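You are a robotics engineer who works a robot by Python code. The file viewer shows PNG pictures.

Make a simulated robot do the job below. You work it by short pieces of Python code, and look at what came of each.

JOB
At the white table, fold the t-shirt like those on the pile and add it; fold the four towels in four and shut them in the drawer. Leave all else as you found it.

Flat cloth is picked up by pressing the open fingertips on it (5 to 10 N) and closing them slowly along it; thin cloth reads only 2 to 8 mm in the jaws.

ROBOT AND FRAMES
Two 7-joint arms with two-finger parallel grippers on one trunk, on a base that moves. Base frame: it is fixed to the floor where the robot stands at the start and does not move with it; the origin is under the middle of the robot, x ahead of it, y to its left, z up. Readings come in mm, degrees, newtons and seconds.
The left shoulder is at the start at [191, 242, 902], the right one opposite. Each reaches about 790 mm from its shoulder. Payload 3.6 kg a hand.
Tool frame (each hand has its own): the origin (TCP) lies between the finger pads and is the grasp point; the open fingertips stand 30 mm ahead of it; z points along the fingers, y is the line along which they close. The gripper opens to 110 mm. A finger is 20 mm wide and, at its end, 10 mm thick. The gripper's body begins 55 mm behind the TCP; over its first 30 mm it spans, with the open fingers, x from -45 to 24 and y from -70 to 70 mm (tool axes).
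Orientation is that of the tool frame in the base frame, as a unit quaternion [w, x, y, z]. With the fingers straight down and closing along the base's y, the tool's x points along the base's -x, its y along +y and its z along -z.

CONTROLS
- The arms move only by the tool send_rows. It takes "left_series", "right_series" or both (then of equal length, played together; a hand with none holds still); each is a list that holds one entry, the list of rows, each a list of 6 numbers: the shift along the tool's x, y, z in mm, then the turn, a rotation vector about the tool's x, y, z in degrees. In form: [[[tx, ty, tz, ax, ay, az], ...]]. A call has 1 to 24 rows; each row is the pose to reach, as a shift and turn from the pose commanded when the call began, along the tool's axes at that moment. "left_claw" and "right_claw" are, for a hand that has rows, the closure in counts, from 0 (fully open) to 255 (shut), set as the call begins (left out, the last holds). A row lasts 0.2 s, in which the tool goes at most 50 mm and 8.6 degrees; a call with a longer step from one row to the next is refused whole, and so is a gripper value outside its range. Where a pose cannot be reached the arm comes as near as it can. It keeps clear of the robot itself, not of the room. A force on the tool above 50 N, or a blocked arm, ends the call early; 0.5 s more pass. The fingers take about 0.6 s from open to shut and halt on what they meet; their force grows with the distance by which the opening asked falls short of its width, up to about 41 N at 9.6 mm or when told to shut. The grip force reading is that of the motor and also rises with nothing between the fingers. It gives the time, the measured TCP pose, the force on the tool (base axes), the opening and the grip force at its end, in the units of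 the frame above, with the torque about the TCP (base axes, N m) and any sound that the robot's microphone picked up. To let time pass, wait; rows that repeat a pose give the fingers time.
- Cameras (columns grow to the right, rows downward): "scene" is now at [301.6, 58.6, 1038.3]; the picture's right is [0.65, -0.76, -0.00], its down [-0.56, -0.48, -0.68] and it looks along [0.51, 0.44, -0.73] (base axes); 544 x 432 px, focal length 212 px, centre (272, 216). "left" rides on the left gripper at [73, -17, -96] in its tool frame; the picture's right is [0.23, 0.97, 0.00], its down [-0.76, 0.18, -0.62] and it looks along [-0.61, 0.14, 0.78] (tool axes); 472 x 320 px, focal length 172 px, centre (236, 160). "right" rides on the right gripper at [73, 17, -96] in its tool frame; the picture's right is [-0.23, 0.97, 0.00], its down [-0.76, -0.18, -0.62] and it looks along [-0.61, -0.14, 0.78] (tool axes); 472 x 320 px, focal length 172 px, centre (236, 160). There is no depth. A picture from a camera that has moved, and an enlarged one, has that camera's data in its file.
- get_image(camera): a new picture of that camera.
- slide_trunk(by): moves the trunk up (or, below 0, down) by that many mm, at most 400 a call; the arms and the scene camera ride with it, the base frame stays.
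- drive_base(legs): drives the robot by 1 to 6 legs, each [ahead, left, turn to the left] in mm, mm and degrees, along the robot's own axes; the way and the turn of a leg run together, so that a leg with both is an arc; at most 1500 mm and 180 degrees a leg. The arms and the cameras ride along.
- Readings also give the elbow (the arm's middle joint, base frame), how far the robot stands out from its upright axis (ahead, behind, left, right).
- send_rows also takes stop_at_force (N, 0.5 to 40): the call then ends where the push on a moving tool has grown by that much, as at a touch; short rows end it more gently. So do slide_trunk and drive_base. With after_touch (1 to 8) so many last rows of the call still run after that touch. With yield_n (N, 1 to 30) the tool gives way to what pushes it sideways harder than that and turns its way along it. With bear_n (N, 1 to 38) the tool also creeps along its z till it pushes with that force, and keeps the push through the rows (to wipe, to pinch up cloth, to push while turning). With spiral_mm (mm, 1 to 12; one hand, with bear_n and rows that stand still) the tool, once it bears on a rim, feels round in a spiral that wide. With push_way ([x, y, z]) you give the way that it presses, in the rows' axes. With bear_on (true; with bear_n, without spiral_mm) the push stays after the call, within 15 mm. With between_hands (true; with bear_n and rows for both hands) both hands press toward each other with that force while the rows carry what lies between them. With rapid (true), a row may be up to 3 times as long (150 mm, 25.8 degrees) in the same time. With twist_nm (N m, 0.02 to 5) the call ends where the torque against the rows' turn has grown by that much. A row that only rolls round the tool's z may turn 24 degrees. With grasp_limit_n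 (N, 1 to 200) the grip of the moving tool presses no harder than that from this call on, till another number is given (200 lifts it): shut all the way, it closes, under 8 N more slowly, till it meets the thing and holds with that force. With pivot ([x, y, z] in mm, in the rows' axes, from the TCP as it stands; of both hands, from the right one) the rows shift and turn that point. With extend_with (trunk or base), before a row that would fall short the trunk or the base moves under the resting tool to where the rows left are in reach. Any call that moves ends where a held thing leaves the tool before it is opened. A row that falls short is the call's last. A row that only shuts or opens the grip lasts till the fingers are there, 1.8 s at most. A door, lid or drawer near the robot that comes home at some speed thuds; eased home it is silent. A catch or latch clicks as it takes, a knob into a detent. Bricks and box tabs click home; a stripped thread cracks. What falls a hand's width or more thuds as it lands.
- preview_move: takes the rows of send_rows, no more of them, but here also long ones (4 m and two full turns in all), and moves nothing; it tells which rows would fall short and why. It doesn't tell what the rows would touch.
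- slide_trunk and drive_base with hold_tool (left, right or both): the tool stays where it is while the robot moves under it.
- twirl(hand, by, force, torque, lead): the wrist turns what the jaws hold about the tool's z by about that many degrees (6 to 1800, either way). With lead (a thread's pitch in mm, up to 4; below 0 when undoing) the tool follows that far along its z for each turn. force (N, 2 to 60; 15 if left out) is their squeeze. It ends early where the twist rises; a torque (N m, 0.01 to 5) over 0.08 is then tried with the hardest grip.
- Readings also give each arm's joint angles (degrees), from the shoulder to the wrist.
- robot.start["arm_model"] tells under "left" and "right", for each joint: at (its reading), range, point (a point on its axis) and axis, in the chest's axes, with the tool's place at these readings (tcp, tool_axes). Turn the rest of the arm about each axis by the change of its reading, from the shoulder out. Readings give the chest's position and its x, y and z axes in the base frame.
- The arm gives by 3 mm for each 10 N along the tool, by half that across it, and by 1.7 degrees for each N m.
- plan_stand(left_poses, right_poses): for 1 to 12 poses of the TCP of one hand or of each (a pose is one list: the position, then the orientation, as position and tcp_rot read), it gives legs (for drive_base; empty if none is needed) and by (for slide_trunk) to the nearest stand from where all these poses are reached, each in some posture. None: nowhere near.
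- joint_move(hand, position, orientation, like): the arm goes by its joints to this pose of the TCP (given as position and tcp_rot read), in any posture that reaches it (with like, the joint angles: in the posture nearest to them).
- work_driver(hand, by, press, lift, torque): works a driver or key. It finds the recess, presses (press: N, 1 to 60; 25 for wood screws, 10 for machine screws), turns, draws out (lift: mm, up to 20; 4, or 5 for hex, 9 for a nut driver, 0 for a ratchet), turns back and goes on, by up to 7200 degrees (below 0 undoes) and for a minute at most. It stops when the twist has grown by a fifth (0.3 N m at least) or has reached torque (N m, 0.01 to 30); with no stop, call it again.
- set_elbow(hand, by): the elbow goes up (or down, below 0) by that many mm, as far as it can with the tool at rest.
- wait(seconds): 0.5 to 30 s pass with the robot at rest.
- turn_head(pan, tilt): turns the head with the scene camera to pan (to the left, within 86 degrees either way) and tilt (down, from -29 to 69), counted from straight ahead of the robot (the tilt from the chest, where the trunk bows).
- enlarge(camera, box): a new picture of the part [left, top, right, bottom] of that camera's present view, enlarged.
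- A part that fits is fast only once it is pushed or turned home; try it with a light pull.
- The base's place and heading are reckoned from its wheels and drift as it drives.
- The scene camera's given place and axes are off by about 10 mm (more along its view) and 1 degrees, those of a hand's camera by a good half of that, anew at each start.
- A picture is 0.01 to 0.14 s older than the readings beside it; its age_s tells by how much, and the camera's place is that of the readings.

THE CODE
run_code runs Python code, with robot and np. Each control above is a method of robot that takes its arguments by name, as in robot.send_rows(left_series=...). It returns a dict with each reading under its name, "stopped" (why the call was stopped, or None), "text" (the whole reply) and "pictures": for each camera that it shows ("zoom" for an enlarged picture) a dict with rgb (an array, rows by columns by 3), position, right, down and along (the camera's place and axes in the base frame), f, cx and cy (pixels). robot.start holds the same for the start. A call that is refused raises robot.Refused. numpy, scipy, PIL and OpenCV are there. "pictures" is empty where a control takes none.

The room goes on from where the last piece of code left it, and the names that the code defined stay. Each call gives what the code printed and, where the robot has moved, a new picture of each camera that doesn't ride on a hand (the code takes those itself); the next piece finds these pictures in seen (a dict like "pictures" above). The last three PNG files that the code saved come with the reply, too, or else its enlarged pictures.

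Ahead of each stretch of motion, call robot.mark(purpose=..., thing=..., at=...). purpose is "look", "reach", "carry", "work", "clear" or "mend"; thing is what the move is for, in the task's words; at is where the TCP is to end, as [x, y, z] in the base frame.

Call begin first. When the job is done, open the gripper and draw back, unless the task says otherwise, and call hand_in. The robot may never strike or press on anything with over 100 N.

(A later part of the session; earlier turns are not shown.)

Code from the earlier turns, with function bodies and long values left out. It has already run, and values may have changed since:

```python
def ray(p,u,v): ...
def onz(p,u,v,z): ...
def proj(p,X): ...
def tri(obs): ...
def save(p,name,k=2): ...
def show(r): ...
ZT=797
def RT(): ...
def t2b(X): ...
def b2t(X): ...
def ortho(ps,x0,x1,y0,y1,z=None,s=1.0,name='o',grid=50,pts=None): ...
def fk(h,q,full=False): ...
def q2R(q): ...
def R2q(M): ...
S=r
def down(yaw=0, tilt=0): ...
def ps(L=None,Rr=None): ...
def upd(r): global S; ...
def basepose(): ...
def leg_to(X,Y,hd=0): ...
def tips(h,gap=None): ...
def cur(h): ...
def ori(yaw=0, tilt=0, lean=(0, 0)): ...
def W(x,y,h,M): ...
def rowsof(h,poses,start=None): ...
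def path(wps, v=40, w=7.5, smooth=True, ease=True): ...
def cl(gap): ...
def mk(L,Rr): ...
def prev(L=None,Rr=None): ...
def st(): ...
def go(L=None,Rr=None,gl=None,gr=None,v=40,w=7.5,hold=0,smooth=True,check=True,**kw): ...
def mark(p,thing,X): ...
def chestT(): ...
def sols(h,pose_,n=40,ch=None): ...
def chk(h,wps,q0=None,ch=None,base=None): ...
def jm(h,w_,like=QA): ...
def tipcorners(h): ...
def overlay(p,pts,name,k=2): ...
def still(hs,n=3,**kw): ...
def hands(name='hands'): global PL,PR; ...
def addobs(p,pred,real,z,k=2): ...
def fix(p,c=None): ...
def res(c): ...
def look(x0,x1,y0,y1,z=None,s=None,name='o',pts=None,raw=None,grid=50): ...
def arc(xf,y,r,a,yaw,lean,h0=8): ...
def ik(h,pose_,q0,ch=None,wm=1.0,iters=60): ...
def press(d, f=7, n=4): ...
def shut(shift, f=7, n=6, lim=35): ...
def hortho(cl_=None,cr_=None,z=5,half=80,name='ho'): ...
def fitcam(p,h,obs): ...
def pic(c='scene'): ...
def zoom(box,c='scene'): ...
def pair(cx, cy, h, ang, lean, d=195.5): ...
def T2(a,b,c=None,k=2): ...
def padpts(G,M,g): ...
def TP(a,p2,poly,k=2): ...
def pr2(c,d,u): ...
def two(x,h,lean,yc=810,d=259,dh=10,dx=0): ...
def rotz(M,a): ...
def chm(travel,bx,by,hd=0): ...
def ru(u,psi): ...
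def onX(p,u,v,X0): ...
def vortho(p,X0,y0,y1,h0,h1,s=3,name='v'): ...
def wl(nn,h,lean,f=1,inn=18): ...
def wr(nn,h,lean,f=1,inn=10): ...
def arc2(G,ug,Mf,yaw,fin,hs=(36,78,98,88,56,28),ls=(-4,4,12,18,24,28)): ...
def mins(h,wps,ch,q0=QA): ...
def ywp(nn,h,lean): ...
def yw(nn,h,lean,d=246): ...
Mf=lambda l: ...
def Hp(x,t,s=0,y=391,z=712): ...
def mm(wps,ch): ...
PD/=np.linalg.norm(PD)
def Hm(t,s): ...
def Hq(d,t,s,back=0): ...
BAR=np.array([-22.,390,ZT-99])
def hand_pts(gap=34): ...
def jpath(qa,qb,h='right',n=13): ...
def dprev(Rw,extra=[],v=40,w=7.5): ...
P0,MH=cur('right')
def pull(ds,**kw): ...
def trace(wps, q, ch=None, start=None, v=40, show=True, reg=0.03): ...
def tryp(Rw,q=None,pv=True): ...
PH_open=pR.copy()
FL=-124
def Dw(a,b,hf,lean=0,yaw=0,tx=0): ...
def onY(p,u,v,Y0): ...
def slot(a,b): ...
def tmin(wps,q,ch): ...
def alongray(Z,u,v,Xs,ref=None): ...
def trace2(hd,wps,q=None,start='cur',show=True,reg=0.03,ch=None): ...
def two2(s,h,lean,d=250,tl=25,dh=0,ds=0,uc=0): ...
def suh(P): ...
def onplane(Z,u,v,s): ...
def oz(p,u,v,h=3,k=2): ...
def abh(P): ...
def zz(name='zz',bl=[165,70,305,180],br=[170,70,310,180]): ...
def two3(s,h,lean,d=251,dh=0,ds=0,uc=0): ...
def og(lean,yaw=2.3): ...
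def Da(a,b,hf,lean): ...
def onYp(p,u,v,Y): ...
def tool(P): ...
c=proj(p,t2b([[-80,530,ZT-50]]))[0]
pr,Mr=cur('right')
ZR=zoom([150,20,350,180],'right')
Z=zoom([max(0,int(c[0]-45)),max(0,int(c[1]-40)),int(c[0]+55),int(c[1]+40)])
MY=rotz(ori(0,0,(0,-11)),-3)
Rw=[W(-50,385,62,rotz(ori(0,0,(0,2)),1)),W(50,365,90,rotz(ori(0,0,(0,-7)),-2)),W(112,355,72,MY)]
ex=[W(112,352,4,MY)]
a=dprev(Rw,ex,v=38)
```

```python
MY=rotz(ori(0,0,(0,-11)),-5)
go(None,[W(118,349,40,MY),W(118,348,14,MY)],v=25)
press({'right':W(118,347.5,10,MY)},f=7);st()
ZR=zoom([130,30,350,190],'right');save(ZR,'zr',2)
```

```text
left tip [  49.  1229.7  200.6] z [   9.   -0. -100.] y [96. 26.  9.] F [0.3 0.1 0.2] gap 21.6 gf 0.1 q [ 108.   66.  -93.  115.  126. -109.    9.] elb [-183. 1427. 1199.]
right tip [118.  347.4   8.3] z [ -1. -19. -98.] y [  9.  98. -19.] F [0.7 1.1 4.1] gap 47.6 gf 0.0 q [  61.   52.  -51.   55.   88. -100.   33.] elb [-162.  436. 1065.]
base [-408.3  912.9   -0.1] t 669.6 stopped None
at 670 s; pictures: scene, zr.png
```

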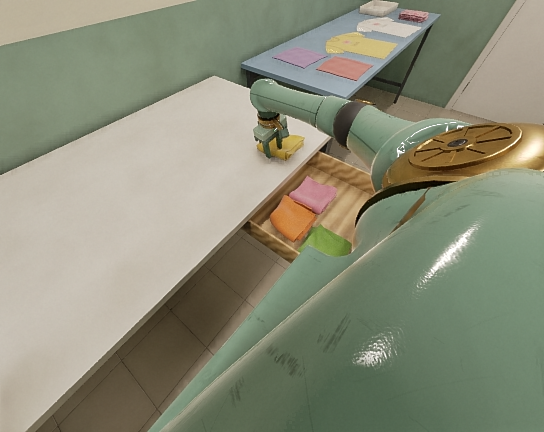

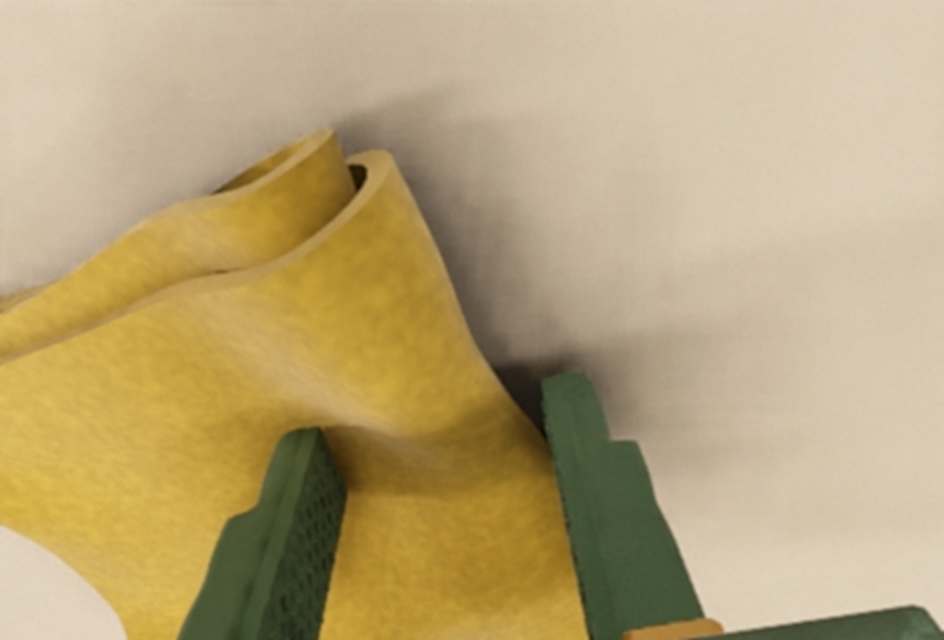

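```python
p0,M0=cur('right')
upd(robot.send_rows(right_series=[rowsof('right',[(p0,rotz(ori(0,0,(0,-12.5)),-5))]*2)],bear_n=7));print(cur('right')[0]-[0,0,ZT],S['right_wrist_force'])
shut({'right':(-1.4,-16)},f=7);st()
ZR=zoom([130,30,350,190],'right');save(ZR,'zr',2)
Zy=zoom([245,105,320,175]);save(Zy,'z',2)
```

```text
[118.1 347.2   7.1] [0.2, 1.5, 6.6]
left tip [  49.  1229.8  200.5] z [   9.   -0. -100.] y [96. 26.  9.] F [0.6 0.2 0. ] gap 21.6 gf 0.0 q [ 108.   66.  -93.  115.  126. -109.    9.] elb [-183. 1427. 1199.]
right tip [117.1 331.1  10.7] z [ -1. -23. -97.] y [  9.  97. -23.] F [ 2.5 -0.8  9.4] gap 12.0 gf 27.6 q [  62.   52.  -52.   53.   86. -100.   31.] elb [-161.  436. 1067.]
base [-408.3  912.9   -0.1] t 672.2 stopped None
at 672 s; pictures: scene, zr.png, z.png
```

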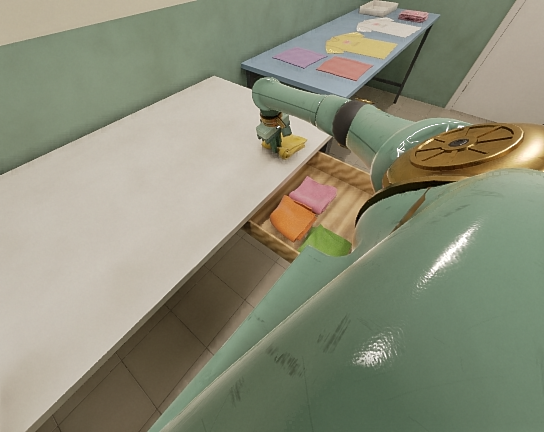

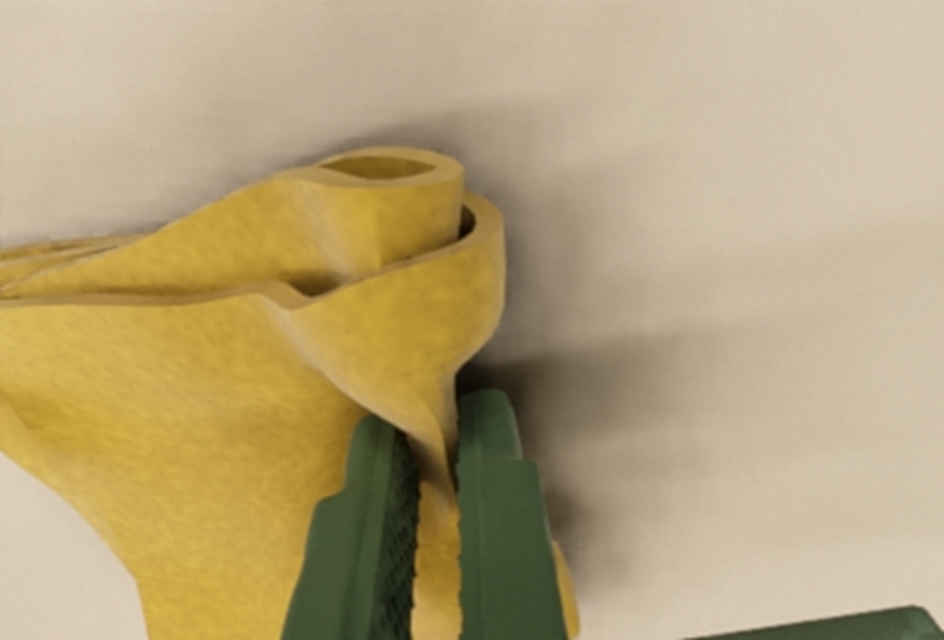

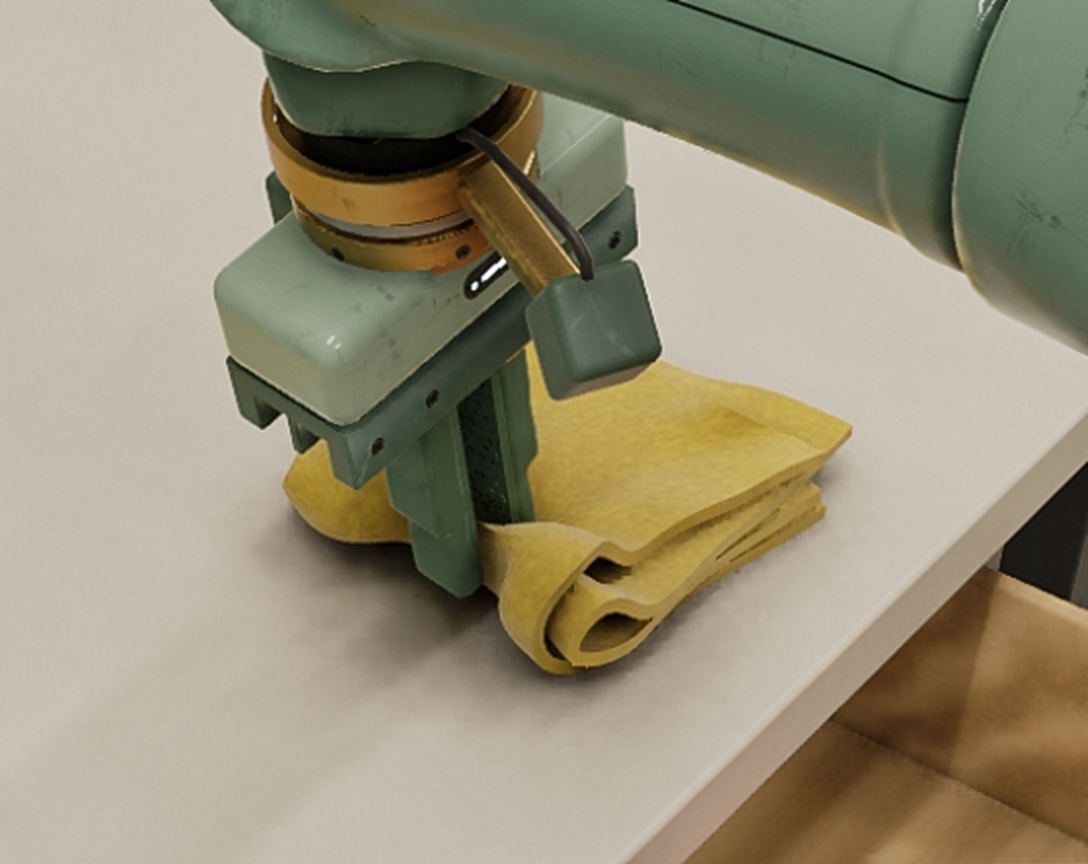

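```python
Rw=[W(117,326,45,rotz(ori(0,0,(0,-12)),-5)),W(112,305,110,rotz(ori(0,0,(0,-6)),-4)),W(100,280,175,rotz(ori(0,0,(0,0)),-2))]
ex=[W(0,262,180,ori(0)),W(-150,245,170,ori(2)),Dw(-230,-150,230),Dw(-230,-150,140),Dw(-230,-110,112,-3),Dw(-230,-70,75,-5),Dw(-230,-35,25,-5)]
trace2('right',Rw+ex);a=dprev(Rw,ex,v=28)
if 'every row' in a['text']:
    mark('carry','yellow towel',ex[-1][0]-[0,0,ZT])
    go(None,Rw,v=28);st()
    ZR=zoom([130,20,350,190],'right');save(ZR,'zr',2)
    Zy=zoom([245,75,335,165]);save(Zy,'z',2)
```

```text
r [117. 326.  45.] m 52 e 0 [  65.   54.  -51.   54.   90. -106.   33.] elb [-161.  430. 1081.] wr [ 121.  372. 1057.]
r [112. 305. 110.] m 48 e 0 [  72.   56.  -47.   50.   99. -116.   28.] elb [-160.  422. 1110.] wr [ 114.  328. 1126.]
r [100. 280. 175.] m 36 e 0 [  84.   56.  -46.   38.  104. -127.   22.] elb [-147.  423. 1148.] wr [ 100.  280. 1192.]
r [  0. 262. 180.] m 35 e 0 [  67.   80.  -47.   68.  123. -123.   27.] elb [-267.  366. 1157.] wr [  -0.  262. 1197.]
r [-150.  245.  170.] m 33 e 0 [ 64. 111. -69.  90. 131. -94.   6.] elb [-406.  371. 1237.] wr [-150.  245. 1187.]
r [-211.  233.  106.] m 31 e 0 [ 69. 116. -87.  92. 125. -78.  -7.] elb [-435.  378. 1234.] wr [-211.  233. 1123.]
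r [-211.  233.   16.] m 33 e 0 [  70.  108. -102.   86.  120.  -61.  -14.] elb [-402.  365. 1205.] wr [-211.  233. 1033.]
r [-212.  273.  -12.] m 39 e 0 [  67.  108. -104.   97.  105.  -51.   -1.] elb [-402.  366. 1208.] wr [-213.  284. 1005.]
r [-214.  313.  -49.] m 39 e 0 [  63.  104. -108.  104.   88.  -43.   15.] elb [-385.  362. 1199.] wr [-215.  332.  967.]
r [-215.  348.  -99.] m 34 e 0 [  60.   96. -113.  103.   73.  -35.   31.] elb [-352.  358. 1173.] wr [-216.  367.  917.]
every row is in reach
left tip [  49.3 1229.3  200.6] z [   9.   -0. -100.] y [96. 26.  9.] F [0.3 0.2 0.1] gap 21.6 gf 0.1 q [ 108.   66.  -93.  115.  126. -109.    9.] elb [-183. 1427. 1199.]
right tip [ 99.7 278.  170.1] z [  -0.    0. -100.] y [  4. 100.   0.] F [ 1.  -0.2 -0.4] gap 9.2 gf 35.9 q [  83.   55.  -44.   37.  103. -128.   22.] elb [-146.  424. 1145.]
base [-408.3  912.9   -0.1] t 674.3 stopped None
at 675 s; pictures: scene, zr.png, z.png
```

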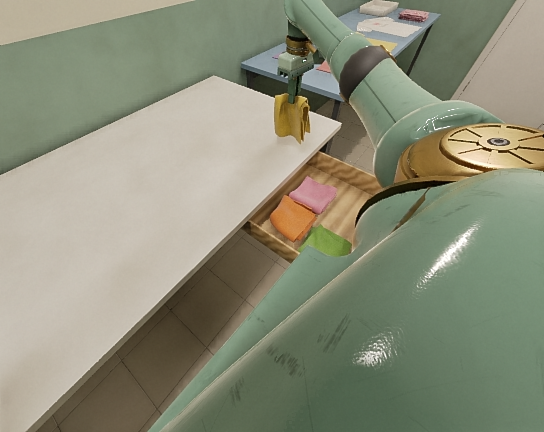

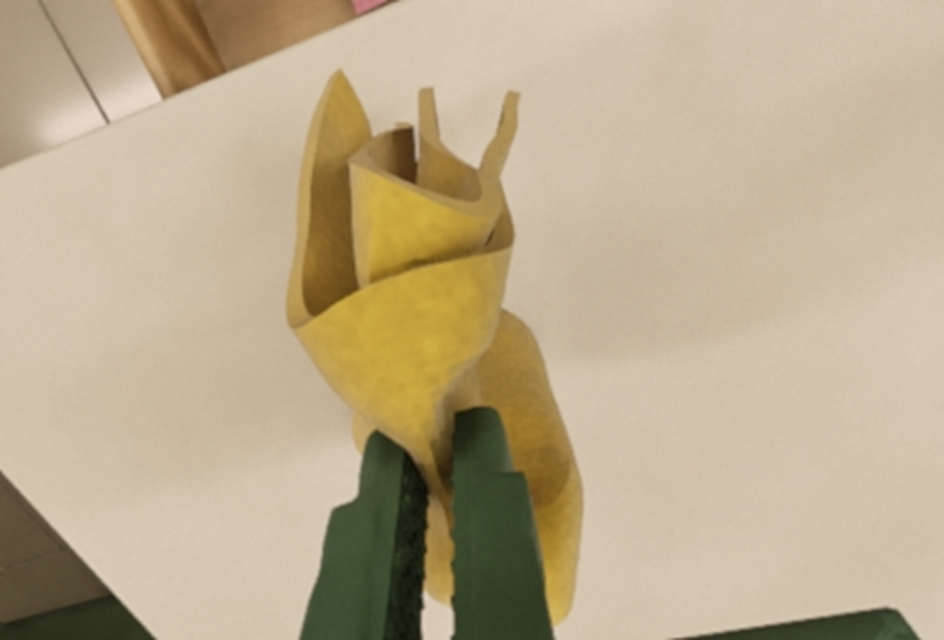

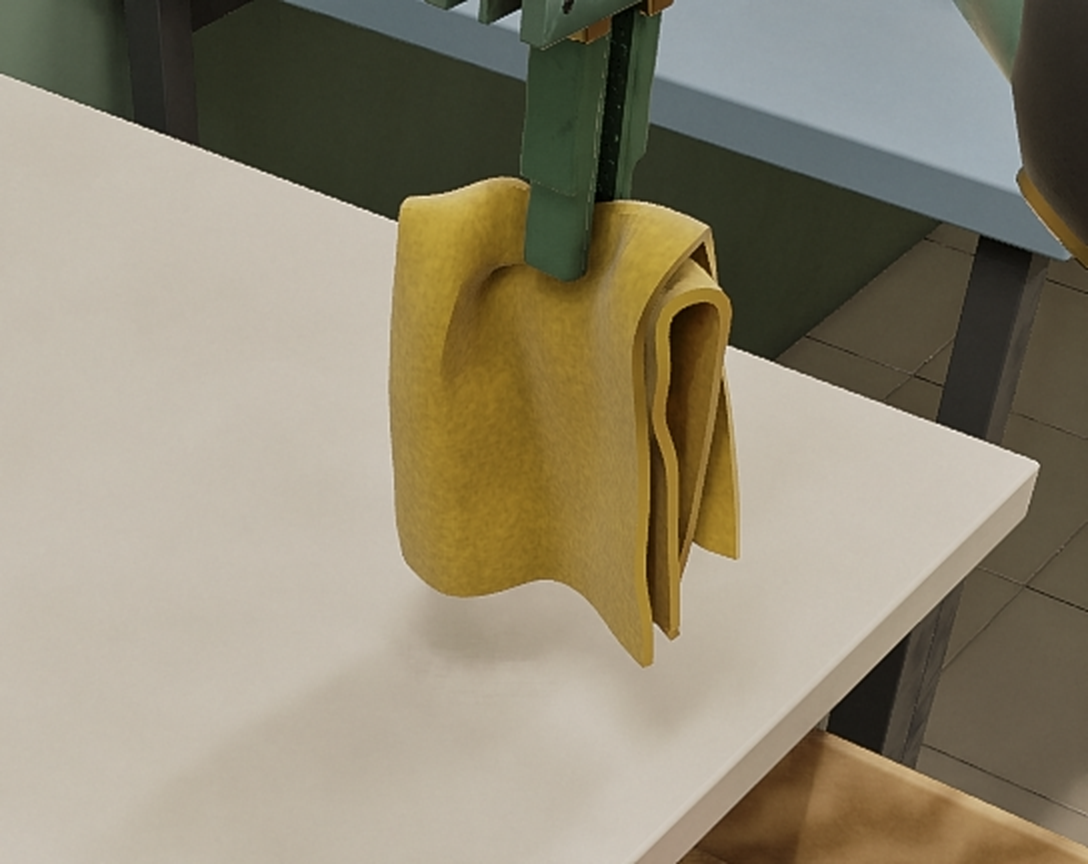

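```python
p0,M0=cur('right')
for nm,a_,b_ in [('c_out+',(648,665),(514,92)),('c_in',(674,637),(426,88)),('c_out-',(738,558),(340,68)),('inner top',(725,298),(352,162)),('far top',(403,200),(560,625))]:
    X,e=T2((Zy,*a_),(ZR,*b_));print(nm,X,tool(X),e)
print('far bottom',tool(onYp(Zy,405,555,305)),tool(onYp(Zy,460,597,312)))
```

```text
c_out+ [ 39.8 313.6  60.9] [ 60.9  32.7 109.6] [6.1 6.1]
c_in [ 37.2 290.2  58.9] [ 62.5   9.2 111.4] [0. 0.]
c_out- [ 25.9 270.9  86. ] [ 73.2 -10.4  84.4] [1.1 1.1]
inner top [ 38.3 282.3 178.6] [61.6  1.9 -8.3] [2.4 2.4]
far top [161.6 295.2 175.1] [-61.1  19.7  -5.1] [0.5 0.5]
far bottom [-50.2  28.5 118.7] [-17.7  34.2 119.1]
at 675 s; pictures: none, as the robot has not moved
```

```python
Rw=[W(0,262,168,ori(0)),W(-130,248,140,ori(2)),Dw(-212,-148,205),Dw(-216,-148,145)]
mark('carry','yellow towel',Dw(-218,-40,25)[0]-[0,0,ZT])
go(None,Rw,v=32);st()
PR=pic('right');save(PR,'r',2.4)
p=pic();c=proj(p,t2b([[-190,290,ZT-60]]))[0];print(c)
Z=zoom([max(0,int(c[0]-65)),max(0,int(c[1]-55)),int(c[0]+65),int(c[1]+55)]);save(Z,'z',2)
```

```text
left tip [  49.1 1229.3  200.8] z [   9.   -0. -100.] y [96. 26.  9.] F [0.1 0.4 0.2] gap 21.6 gf 0.0 q [ 108.   66.  -93.  115.  126. -109.    9.] elb [-183. 1427. 1199.]
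right tip [-197.1  236.4   21.2] z [   0.    1. -100.] y [ -4. 100.   1.] F [ 0.8 -0.2 -0.2] gap 9.2 gf 36.2 q [ 54. 107. -89.  86. 125. -57. -15.] elb [-382.  364. 1221.]
base [-408.3  912.9   -0.1] t 678.0 stopped None
[352.1 195.4]
at 678 s; pictures: scene, r.png, z.png
```

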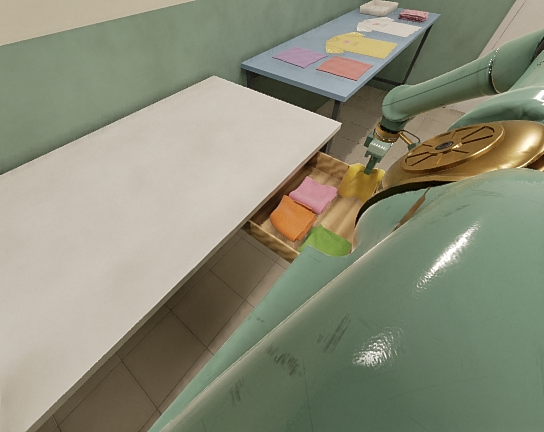

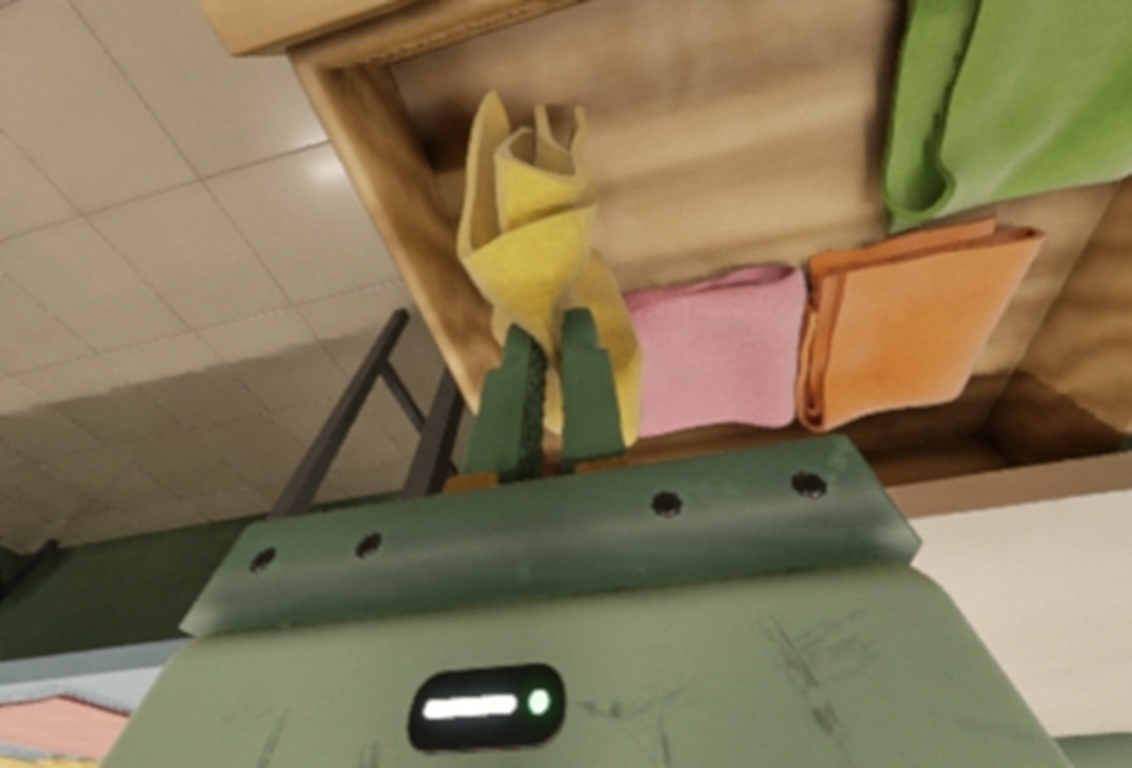

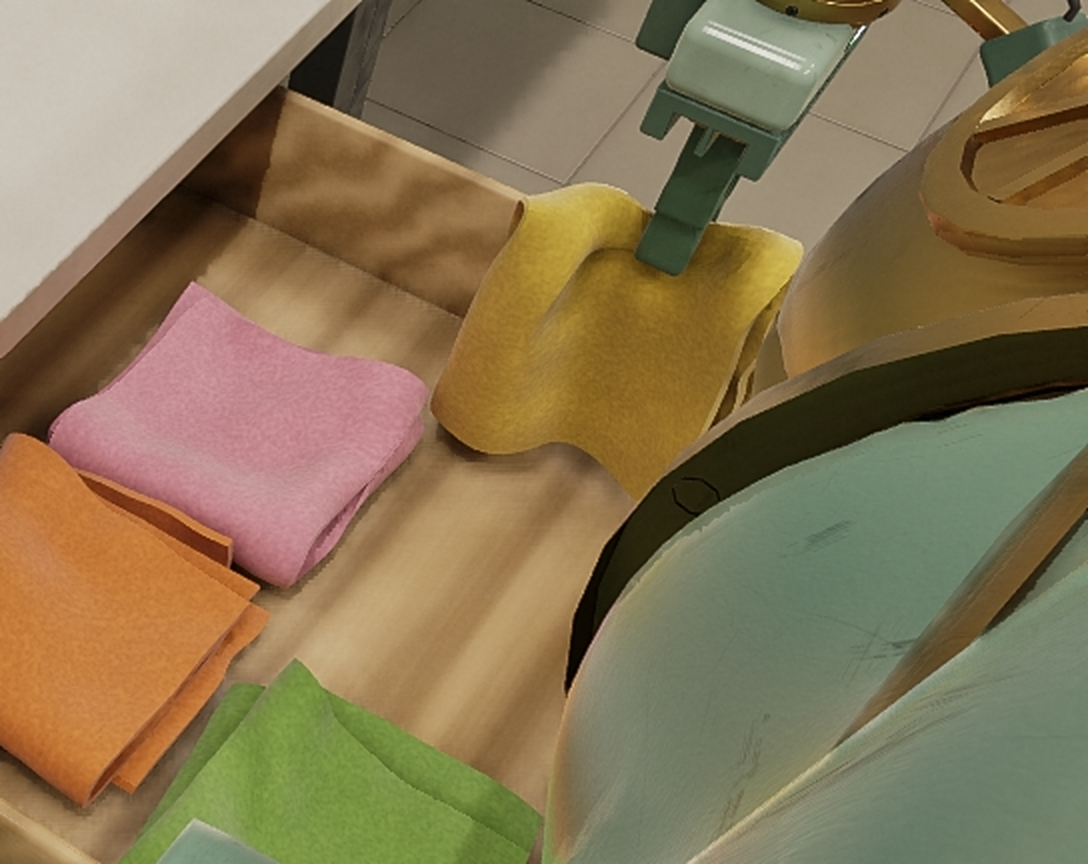

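```python
Rw=[Dw(-217,-154,124,-3),Dw(-218,-120,110,-7),Dw(-219,-82,89,-11),Dw(-219,-47,56,-14),Dw(-219,-27,25,-15)]
a=dprev(Rw,v=22,w=6)
if 'every row' in a['text']:
    go(None,Rw,v=22,w=6);st()
    PR=pic('right');save(PR,'r',2.4)
    Z=zoom([max(0,int(c[0]-65)),max(0,int(c[1]-45)),int(c[0]+65),int(c[1]+65)]);save(Z,'z',2)
```

```text
every row is in reach
left tip [  49.1 1229.3  200.7] z [   9.   -0. -100.] y [96. 26.  9.] F [0.1 0.3 0. ] gap 21.6 gf 0.0 q [ 108.   66.  -93.  115.  126. -109.    9.] elb [-183. 1427. 1199.]
right tip [-205.1  356.1  -99.5] z [  1. -26. -97.] y [ -4.  96. -26.] F [ 1.  -0.1  0.8] gap 9.0 gf 35.0 q [ 42.  93. -97. 110.  52. -48.  60.] elb [-334.  357. 1164.]
base [-408.3  912.9   -0.1] t 681.0 stopped None
at 681 s; pictures: scene, r.png, z.png
```

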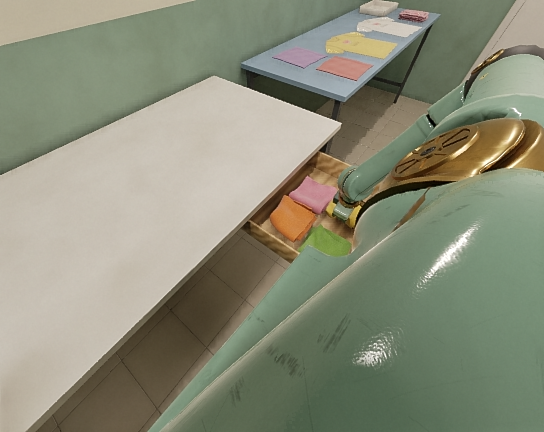

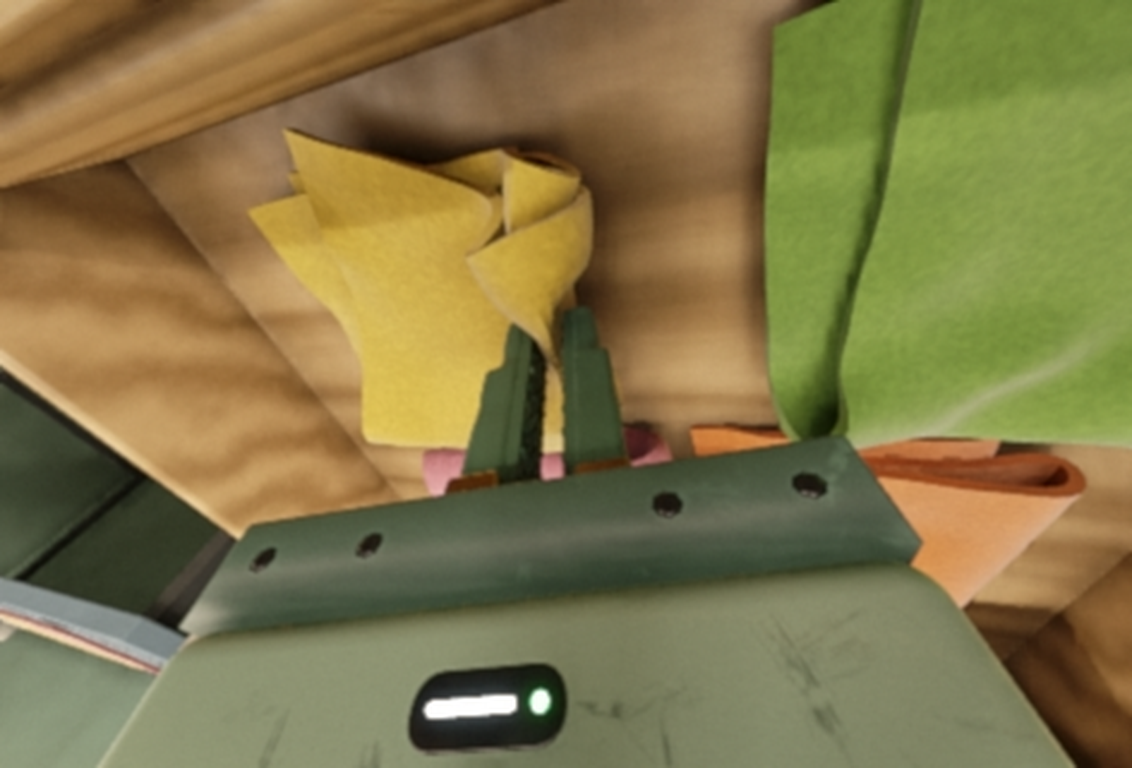

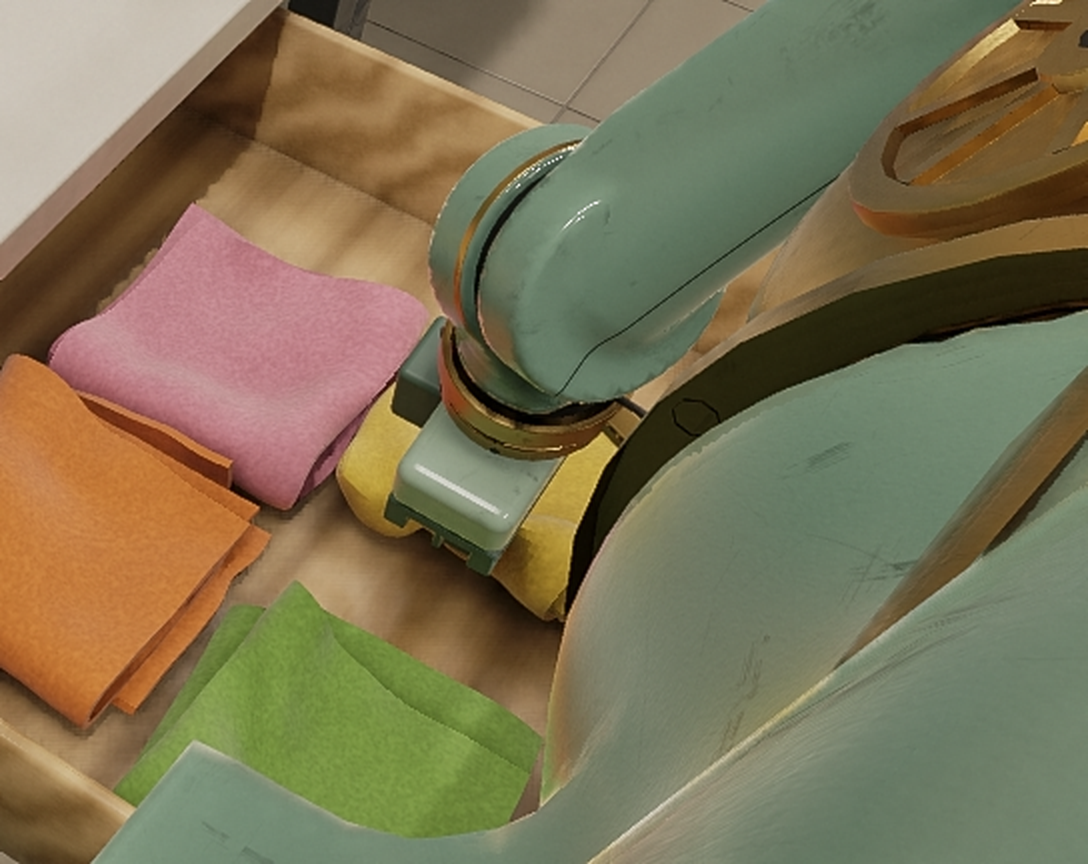

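```python
mark('clear','yellow towel',Dw(-219,0,150,-5)[0]-[0,0,ZT])
Pq=[Dw(-219,-23,26,-15),Dw(-219,-17,28,-15),Dw(-219,-12,32,-15)]
upd(robot.send_rows(right_series=[rowsof('right',Pq)],right_claw=cl(42)))
go(None,[Dw(-219,-2,62,-14),Dw(-219,-5,150,-8)],v=28);st()
PR=pic('right');save(PR,'r',2.4)
Z=zoom([max(0,int(c[0]-65)),max(0,int(c[1]-45)),int(c[0]+65),int(c[1]+65)]);save(Z,'z',2)
```

```text
left tip [  49.1 1229.3  200.6] z [   9.   -0. -100.] y [96. 26.  9.] F [0.3 0.2 0.2] gap 21.6 gf 0.1 q [ 107.   66.  -93.  115.  126. -108.    9.] elb [-183. 1427. 1199.]
right tip [-205.6  378.1   26.7] z [  1. -14. -99.] y [ -3.  99. -14.] F [ 0.4 -0.1  0. ] gap 42.1 gf 0.1 q [ 48. 114. -87. 127.  80. -53.  39.] elb [-401.  374. 1255.]
base [-408.3  912.9   -0.1] t 683.5 stopped None
at 683 s; pictures: scene, r.png, z.png
```

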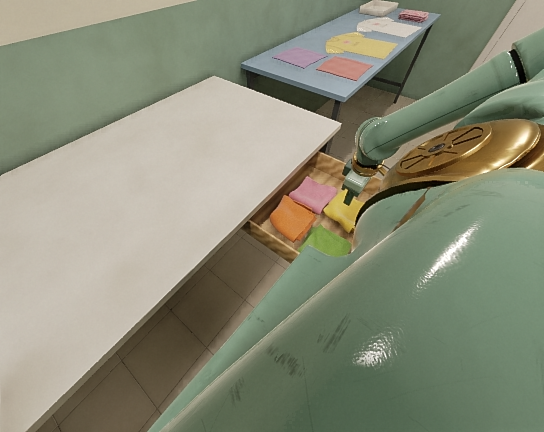

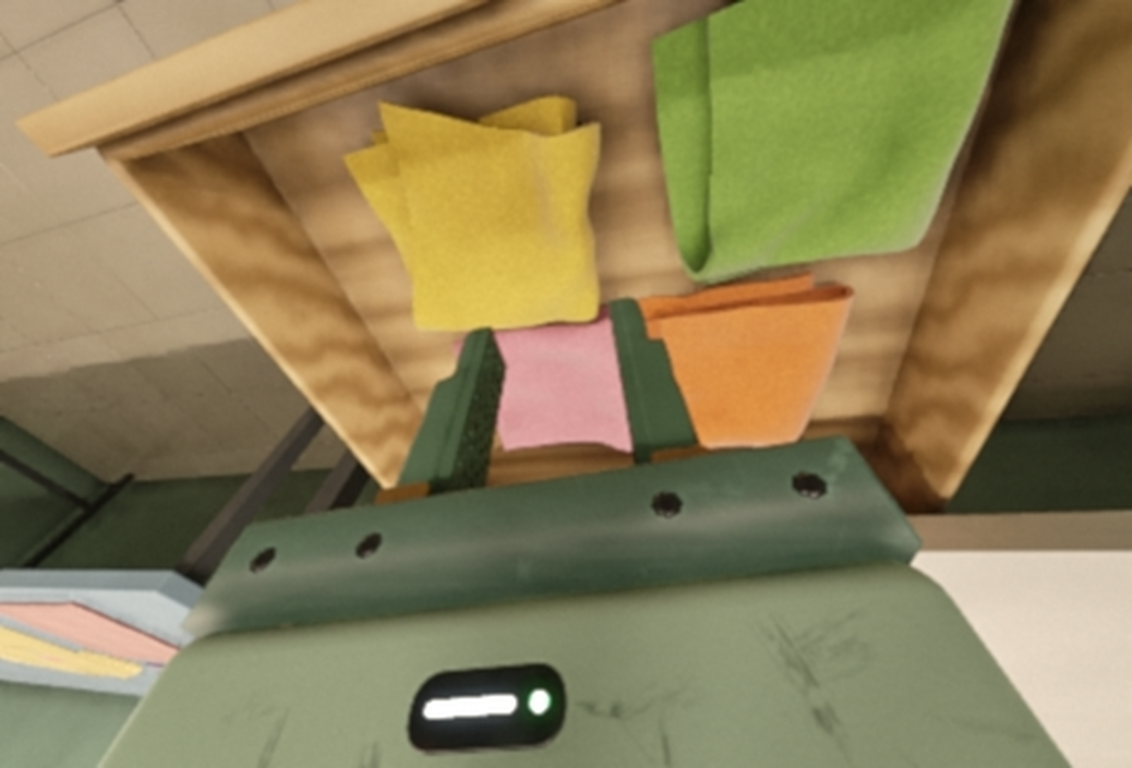

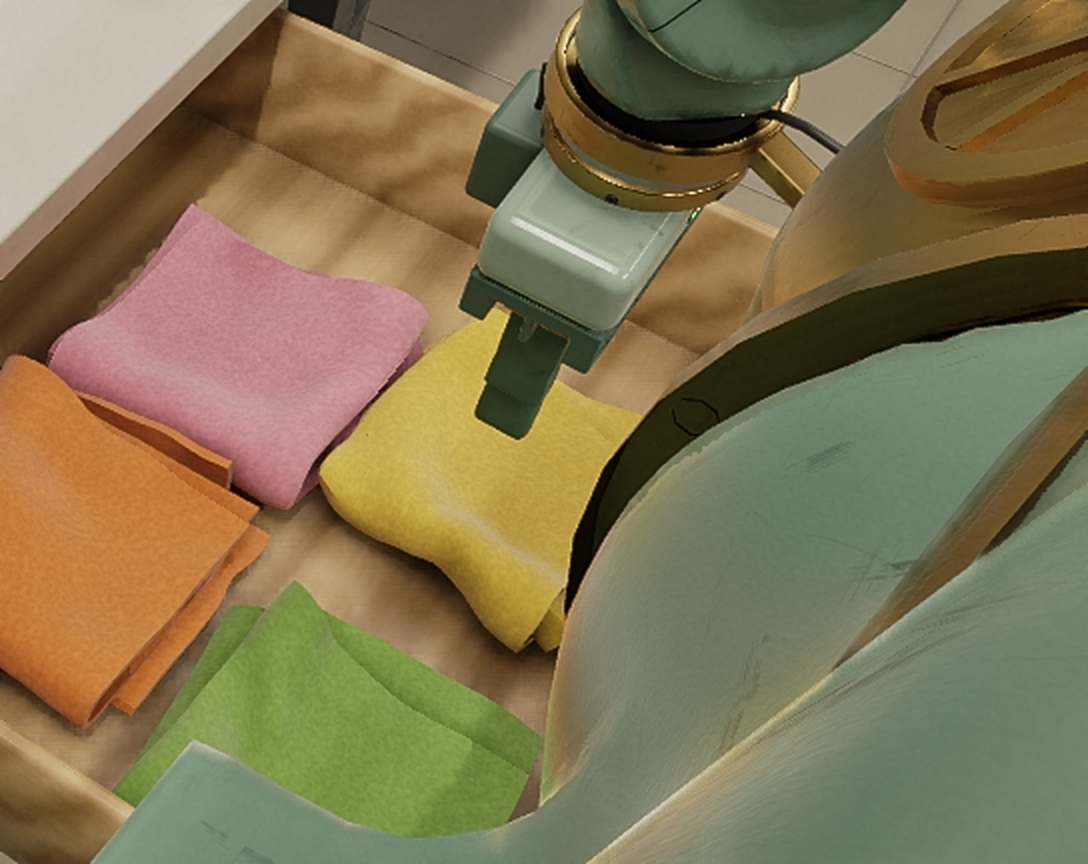

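```python
ZR=zoom([130,20,280,160],'right');save(ZR,'zr',2.4)
for nm,uv,hh in [('top',(381,102),16),('2nd',(344,157),8),('low',(374,134),4),('foldnear',(598,124),22),('inner',(568,98),14),('far',(418,330),20),('farfold',(595,320),25),('green c',(652,40),8),('green top',(708,15),14)]:
    print(nm,abh(oz(PR,*uv,FL+hh,k=2.4)))
print(BAR,PD,PH_open,P0)
hortho(None,(-170,400),z=FL+12,half=230)
```

```text
top [-300.5 -106.6   16. ]
2nd [-280.1 -150.5    8. ]
low [-287.  -126.3    4. ]
foldnear [-264.8   10.    22. ]
inner [-278.8   -4.1   14. ]
far [-158.7 -154.9   20. ]
farfold [-148.7  -14.1   25. ]
green c [-292.    41.3    8. ]
green top [-295.1   67.1   14. ]
[-22. 390. 698.] [-1. -0.  0.] [-344.4  383.4  688.8] [ -8.2 392.3 685.5]
at 683 s; pictures: zr.png, ho.png
```

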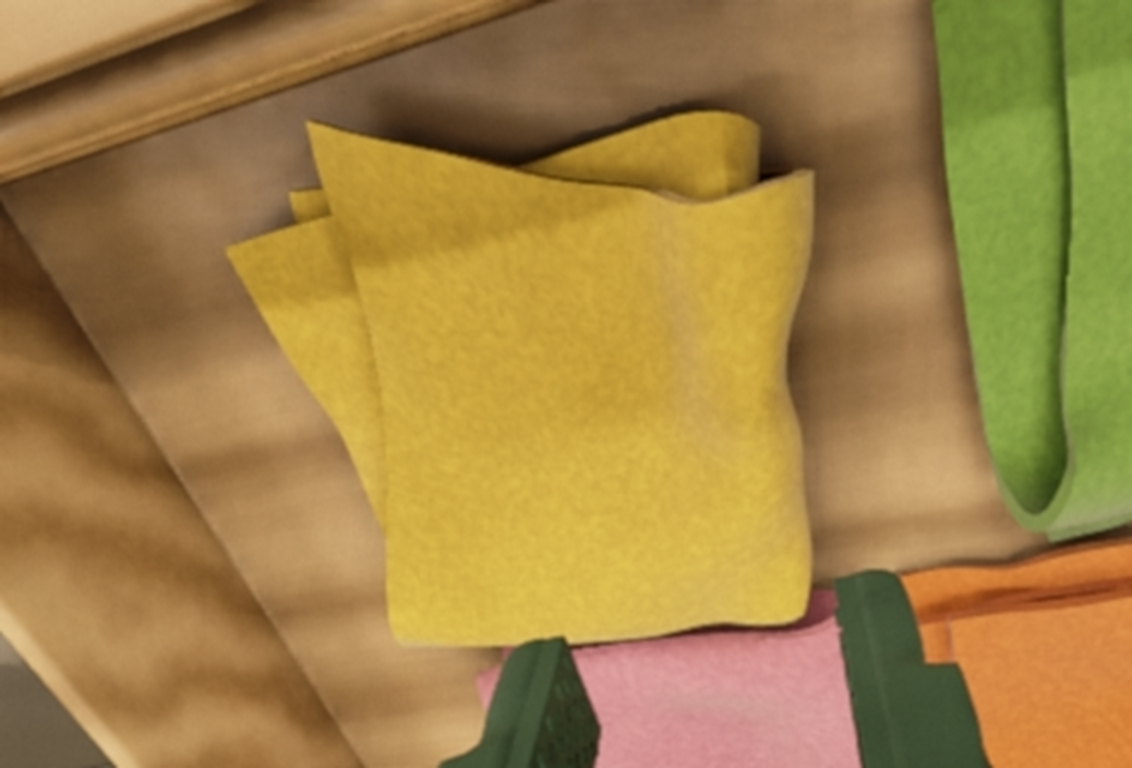

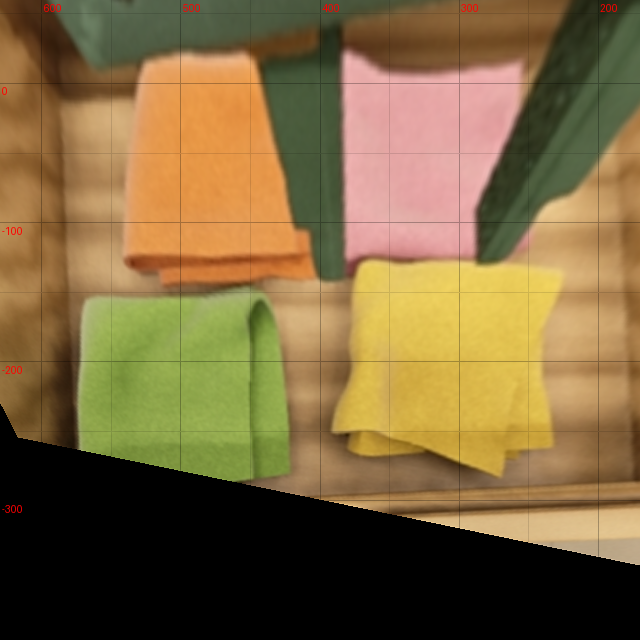

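```python
PRa=PR;ZRa=ZR
Rw=[Dw(-255,-70,110,0,-6),Dw(-276,-101,42,5,-12)]
trace2('right',Rw+[Dw(-276,-101,10,5,-12),Dw(-266,-112,55,8,-3),Dw(-264,-112,20,10,0)]);a=dprev(Rw,[Dw(-276,-101,10,5,-12)],v=30)
if 'every row' in a['text']:
    mark('mend','yellow towel',Dw(-276,-101,12,5,-12)[0]-[0,0,ZT])
    go(None,Rw,gr=32,v=30);st()
    ZR=zoom([150,50,330,180],'right');save(ZR,'zr',2.4);PR=pic('right');save(PR,'r',2)
```

```text
r [-239.  312.  -14.] m 22 e 0 [ 51. 111. -98. 105. 105. -41.   5.] elb [-399.  369. 1237.] wr [-239.  312. 1003.]
r [-259.  280.  -82.] m 31 e 0 [  57.  100. -114.   85.  133.  -34.  -22.] elb [-367.  358. 1186.] wr [-262.  261.  934.]
r [-259.  280. -114.] m 22 e 0 [  55.   93. -119.   79.  142.  -29.  -31.] elb [-344.  357. 1163.] wr [-262.  261.  902.]
r [-248.  269.  -69.] m 23 e 0 [  58.   99. -112.   80.  141.  -43.  -34.] elb [-363.  358. 1183.] wr [-249.  239.  946.]
r [-246.  269. -104.] m 10 e 0 [  56.   91. -117.   71.  154.  -42.  -48.] elb [-334.  358. 1154.] wr [-245.  231.  910.]
every row is in reach
left tip [  49.1 1229.2  200.7] z [   9.   -0. -100.] y [96. 26.  9.] F [0.  0.2 0. ] gap 21.6 gf 0.1 q [ 107.   66.  -93.  115.  126. -108.    9.] elb [-183. 1427. 1199.]
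right tip [-259.5  280.5  -82.4] z [   1.    9. -100.] y [16. 98.  9.] F [0.7 0.  0.1] gap 31.1 gf 0.1 q [  54.   99. -112.   85.  134.  -33.  -23.] elb [-364.  358. 1187.]
base [-408.3  912.9   -0.1] t 685.7 stopped None
at 686 s; pictures: scene, zr.png, r.png
```

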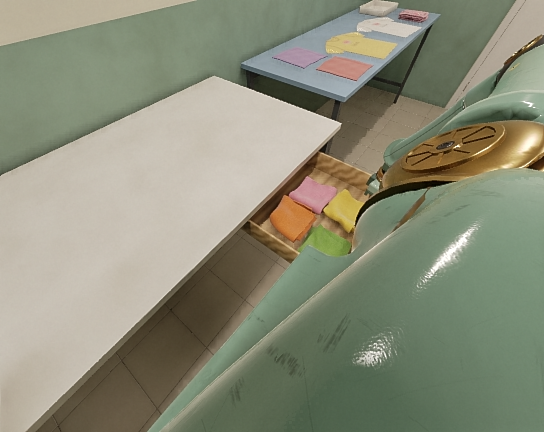

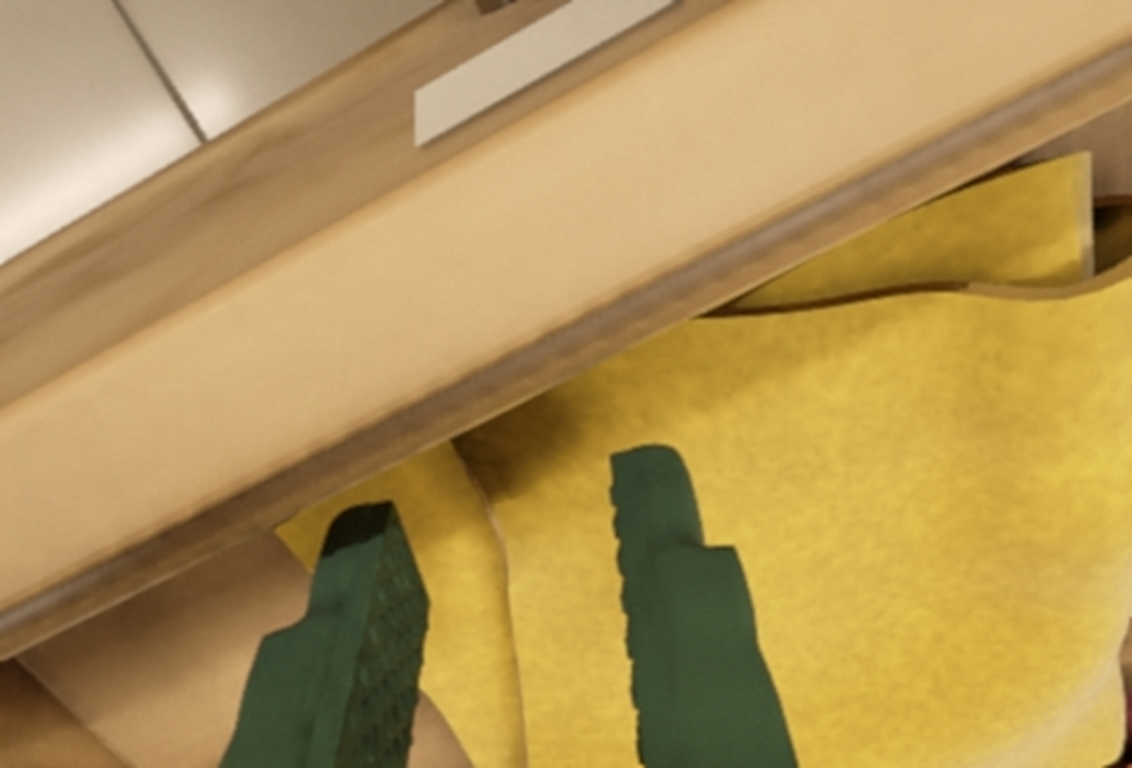

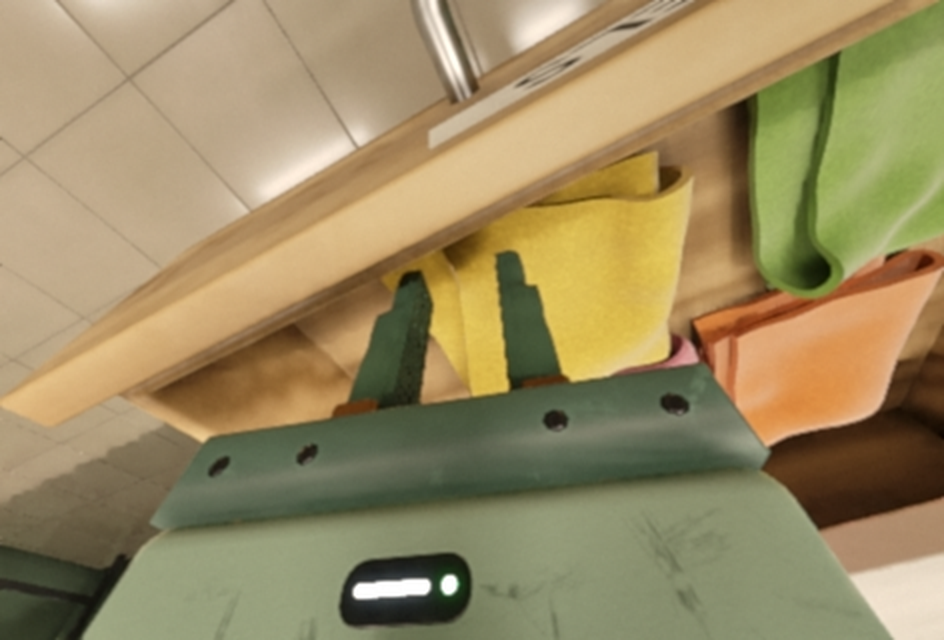

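```python
for nm,a_,b_ in [('panel outer',(18,123),(0,404)),('panel inner',(50,155),(50,427))]:
    X,e=T2((PRa,a_[0]/1.2,a_[1]/1.2),(PR,*b_));print(nm,abh(X),e)
X,e=T2((ZRa,227/1.2,248/1.2),(ZR,274/1.2,528/1.2));print('2nd',abh(X),e)
print('cam',abh(b2t(PR['position'])-[0,0,ZT]))
for hh in (10,14,18):
    print(hh,[tuple(map(float,abh(oz(ZR,u,v,FL+hh,k=2.4))[:2])) for u,v in [(452,440),(490,505),(505,570),(522,700)]],[tuple(map(float,abh(oz(ZRa,u,v,FL+hh,k=2.4))[:2])) for u,v in [(308,122),(330,215),(352,270),(372,360),(385,500)]])
print('wall top inner',abh(oz(ZR,452,440,FL+81,k=2.4)),abh(oz(ZR,274,528,FL+81,k=2.4)))
```

```text
panel outer [-332.1 -244.1   89.1] [0. 0.]
panel inner [-318.3 -240.9   90.5] [0.2 0.2]
2nd [-281.7 -144.6   14.6] [1.4 1.4]
cam [-351.4  -74.2  174.6]
10 [(-281.3, -108.5), (-266.7, -108.4), (-252.8, -112.2), (-222.0, -123.3)] [(-301.2, -110.9), (-281.5, -116.0), (-268.2, -116.7), (-245.4, -122.8), (-205.0, -139.9)]
14 [(-283.0, -107.7), (-268.8, -107.6), (-255.2, -111.2), (-225.1, -122.1)] [(-301.1, -108.7), (-281.7, -113.7), (-268.6, -114.4), (-246.2, -120.4), (-206.4, -137.3)]
18 [(-284.7, -106.8), (-270.8, -106.7), (-257.6, -110.3), (-228.3, -120.9)] [(-301.1, -106.5), (-282.0, -111.4), (-269.1, -112.2), (-247.0, -118.1), (-207.8, -134.7)]
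wall top inner [-311.5  -93.7   81. ] [-311.2 -114.6   81. ]
at 686 s; pictures: none, as the robot has not moved
```

```python
Pq=[Dw(-279,-98.5,h_,5.5,y_) for h_,y_ in ((33,-9),(26,-6),(21,-4),(17,-4),(14,-4),(12,-4),(10,-4),(8,-4),(6,-4),(4,-4))]
upd(robot.send_rows(right_series=[rowsof('right',Pq)],stop_at_force=1.5));st();print(abh(cur('right')[0]-[0,0,ZT]))
ZR=zoom([170,70,310,180],'right');save(ZR,'zr',2.4)
```

```text
left tip [  49.1 1229.3  200.6] z [   9.   -0. -100.] y [96. 26.  9.] F [ 0.1  0.2 -0.1] gap 21.6 gf 0.2 q [ 107.   66.  -93.  115.  126. -108.    9.] elb [-183. 1427. 1199.]
right tip [-261.9  282.4 -110.3] z [   0.    9. -100.] y [ 4. 99.  9.] F [ 0.7 -0.3  1.7] gap 31.1 gf 0.1 q [  55.   94. -118.   80.  141.  -30.  -37.] elb [-346.  357. 1166.]
base [-408.3  912.9   -0.1] t 687.9 stopped stopped in row 7 (right hand): the force on the tool changed by as much as was asked; the commanded pose now lies on the row's line, as far along as the tool got
[-279.   -98.5   13.7]
at 688 s; pictures: scene, zr.png
```

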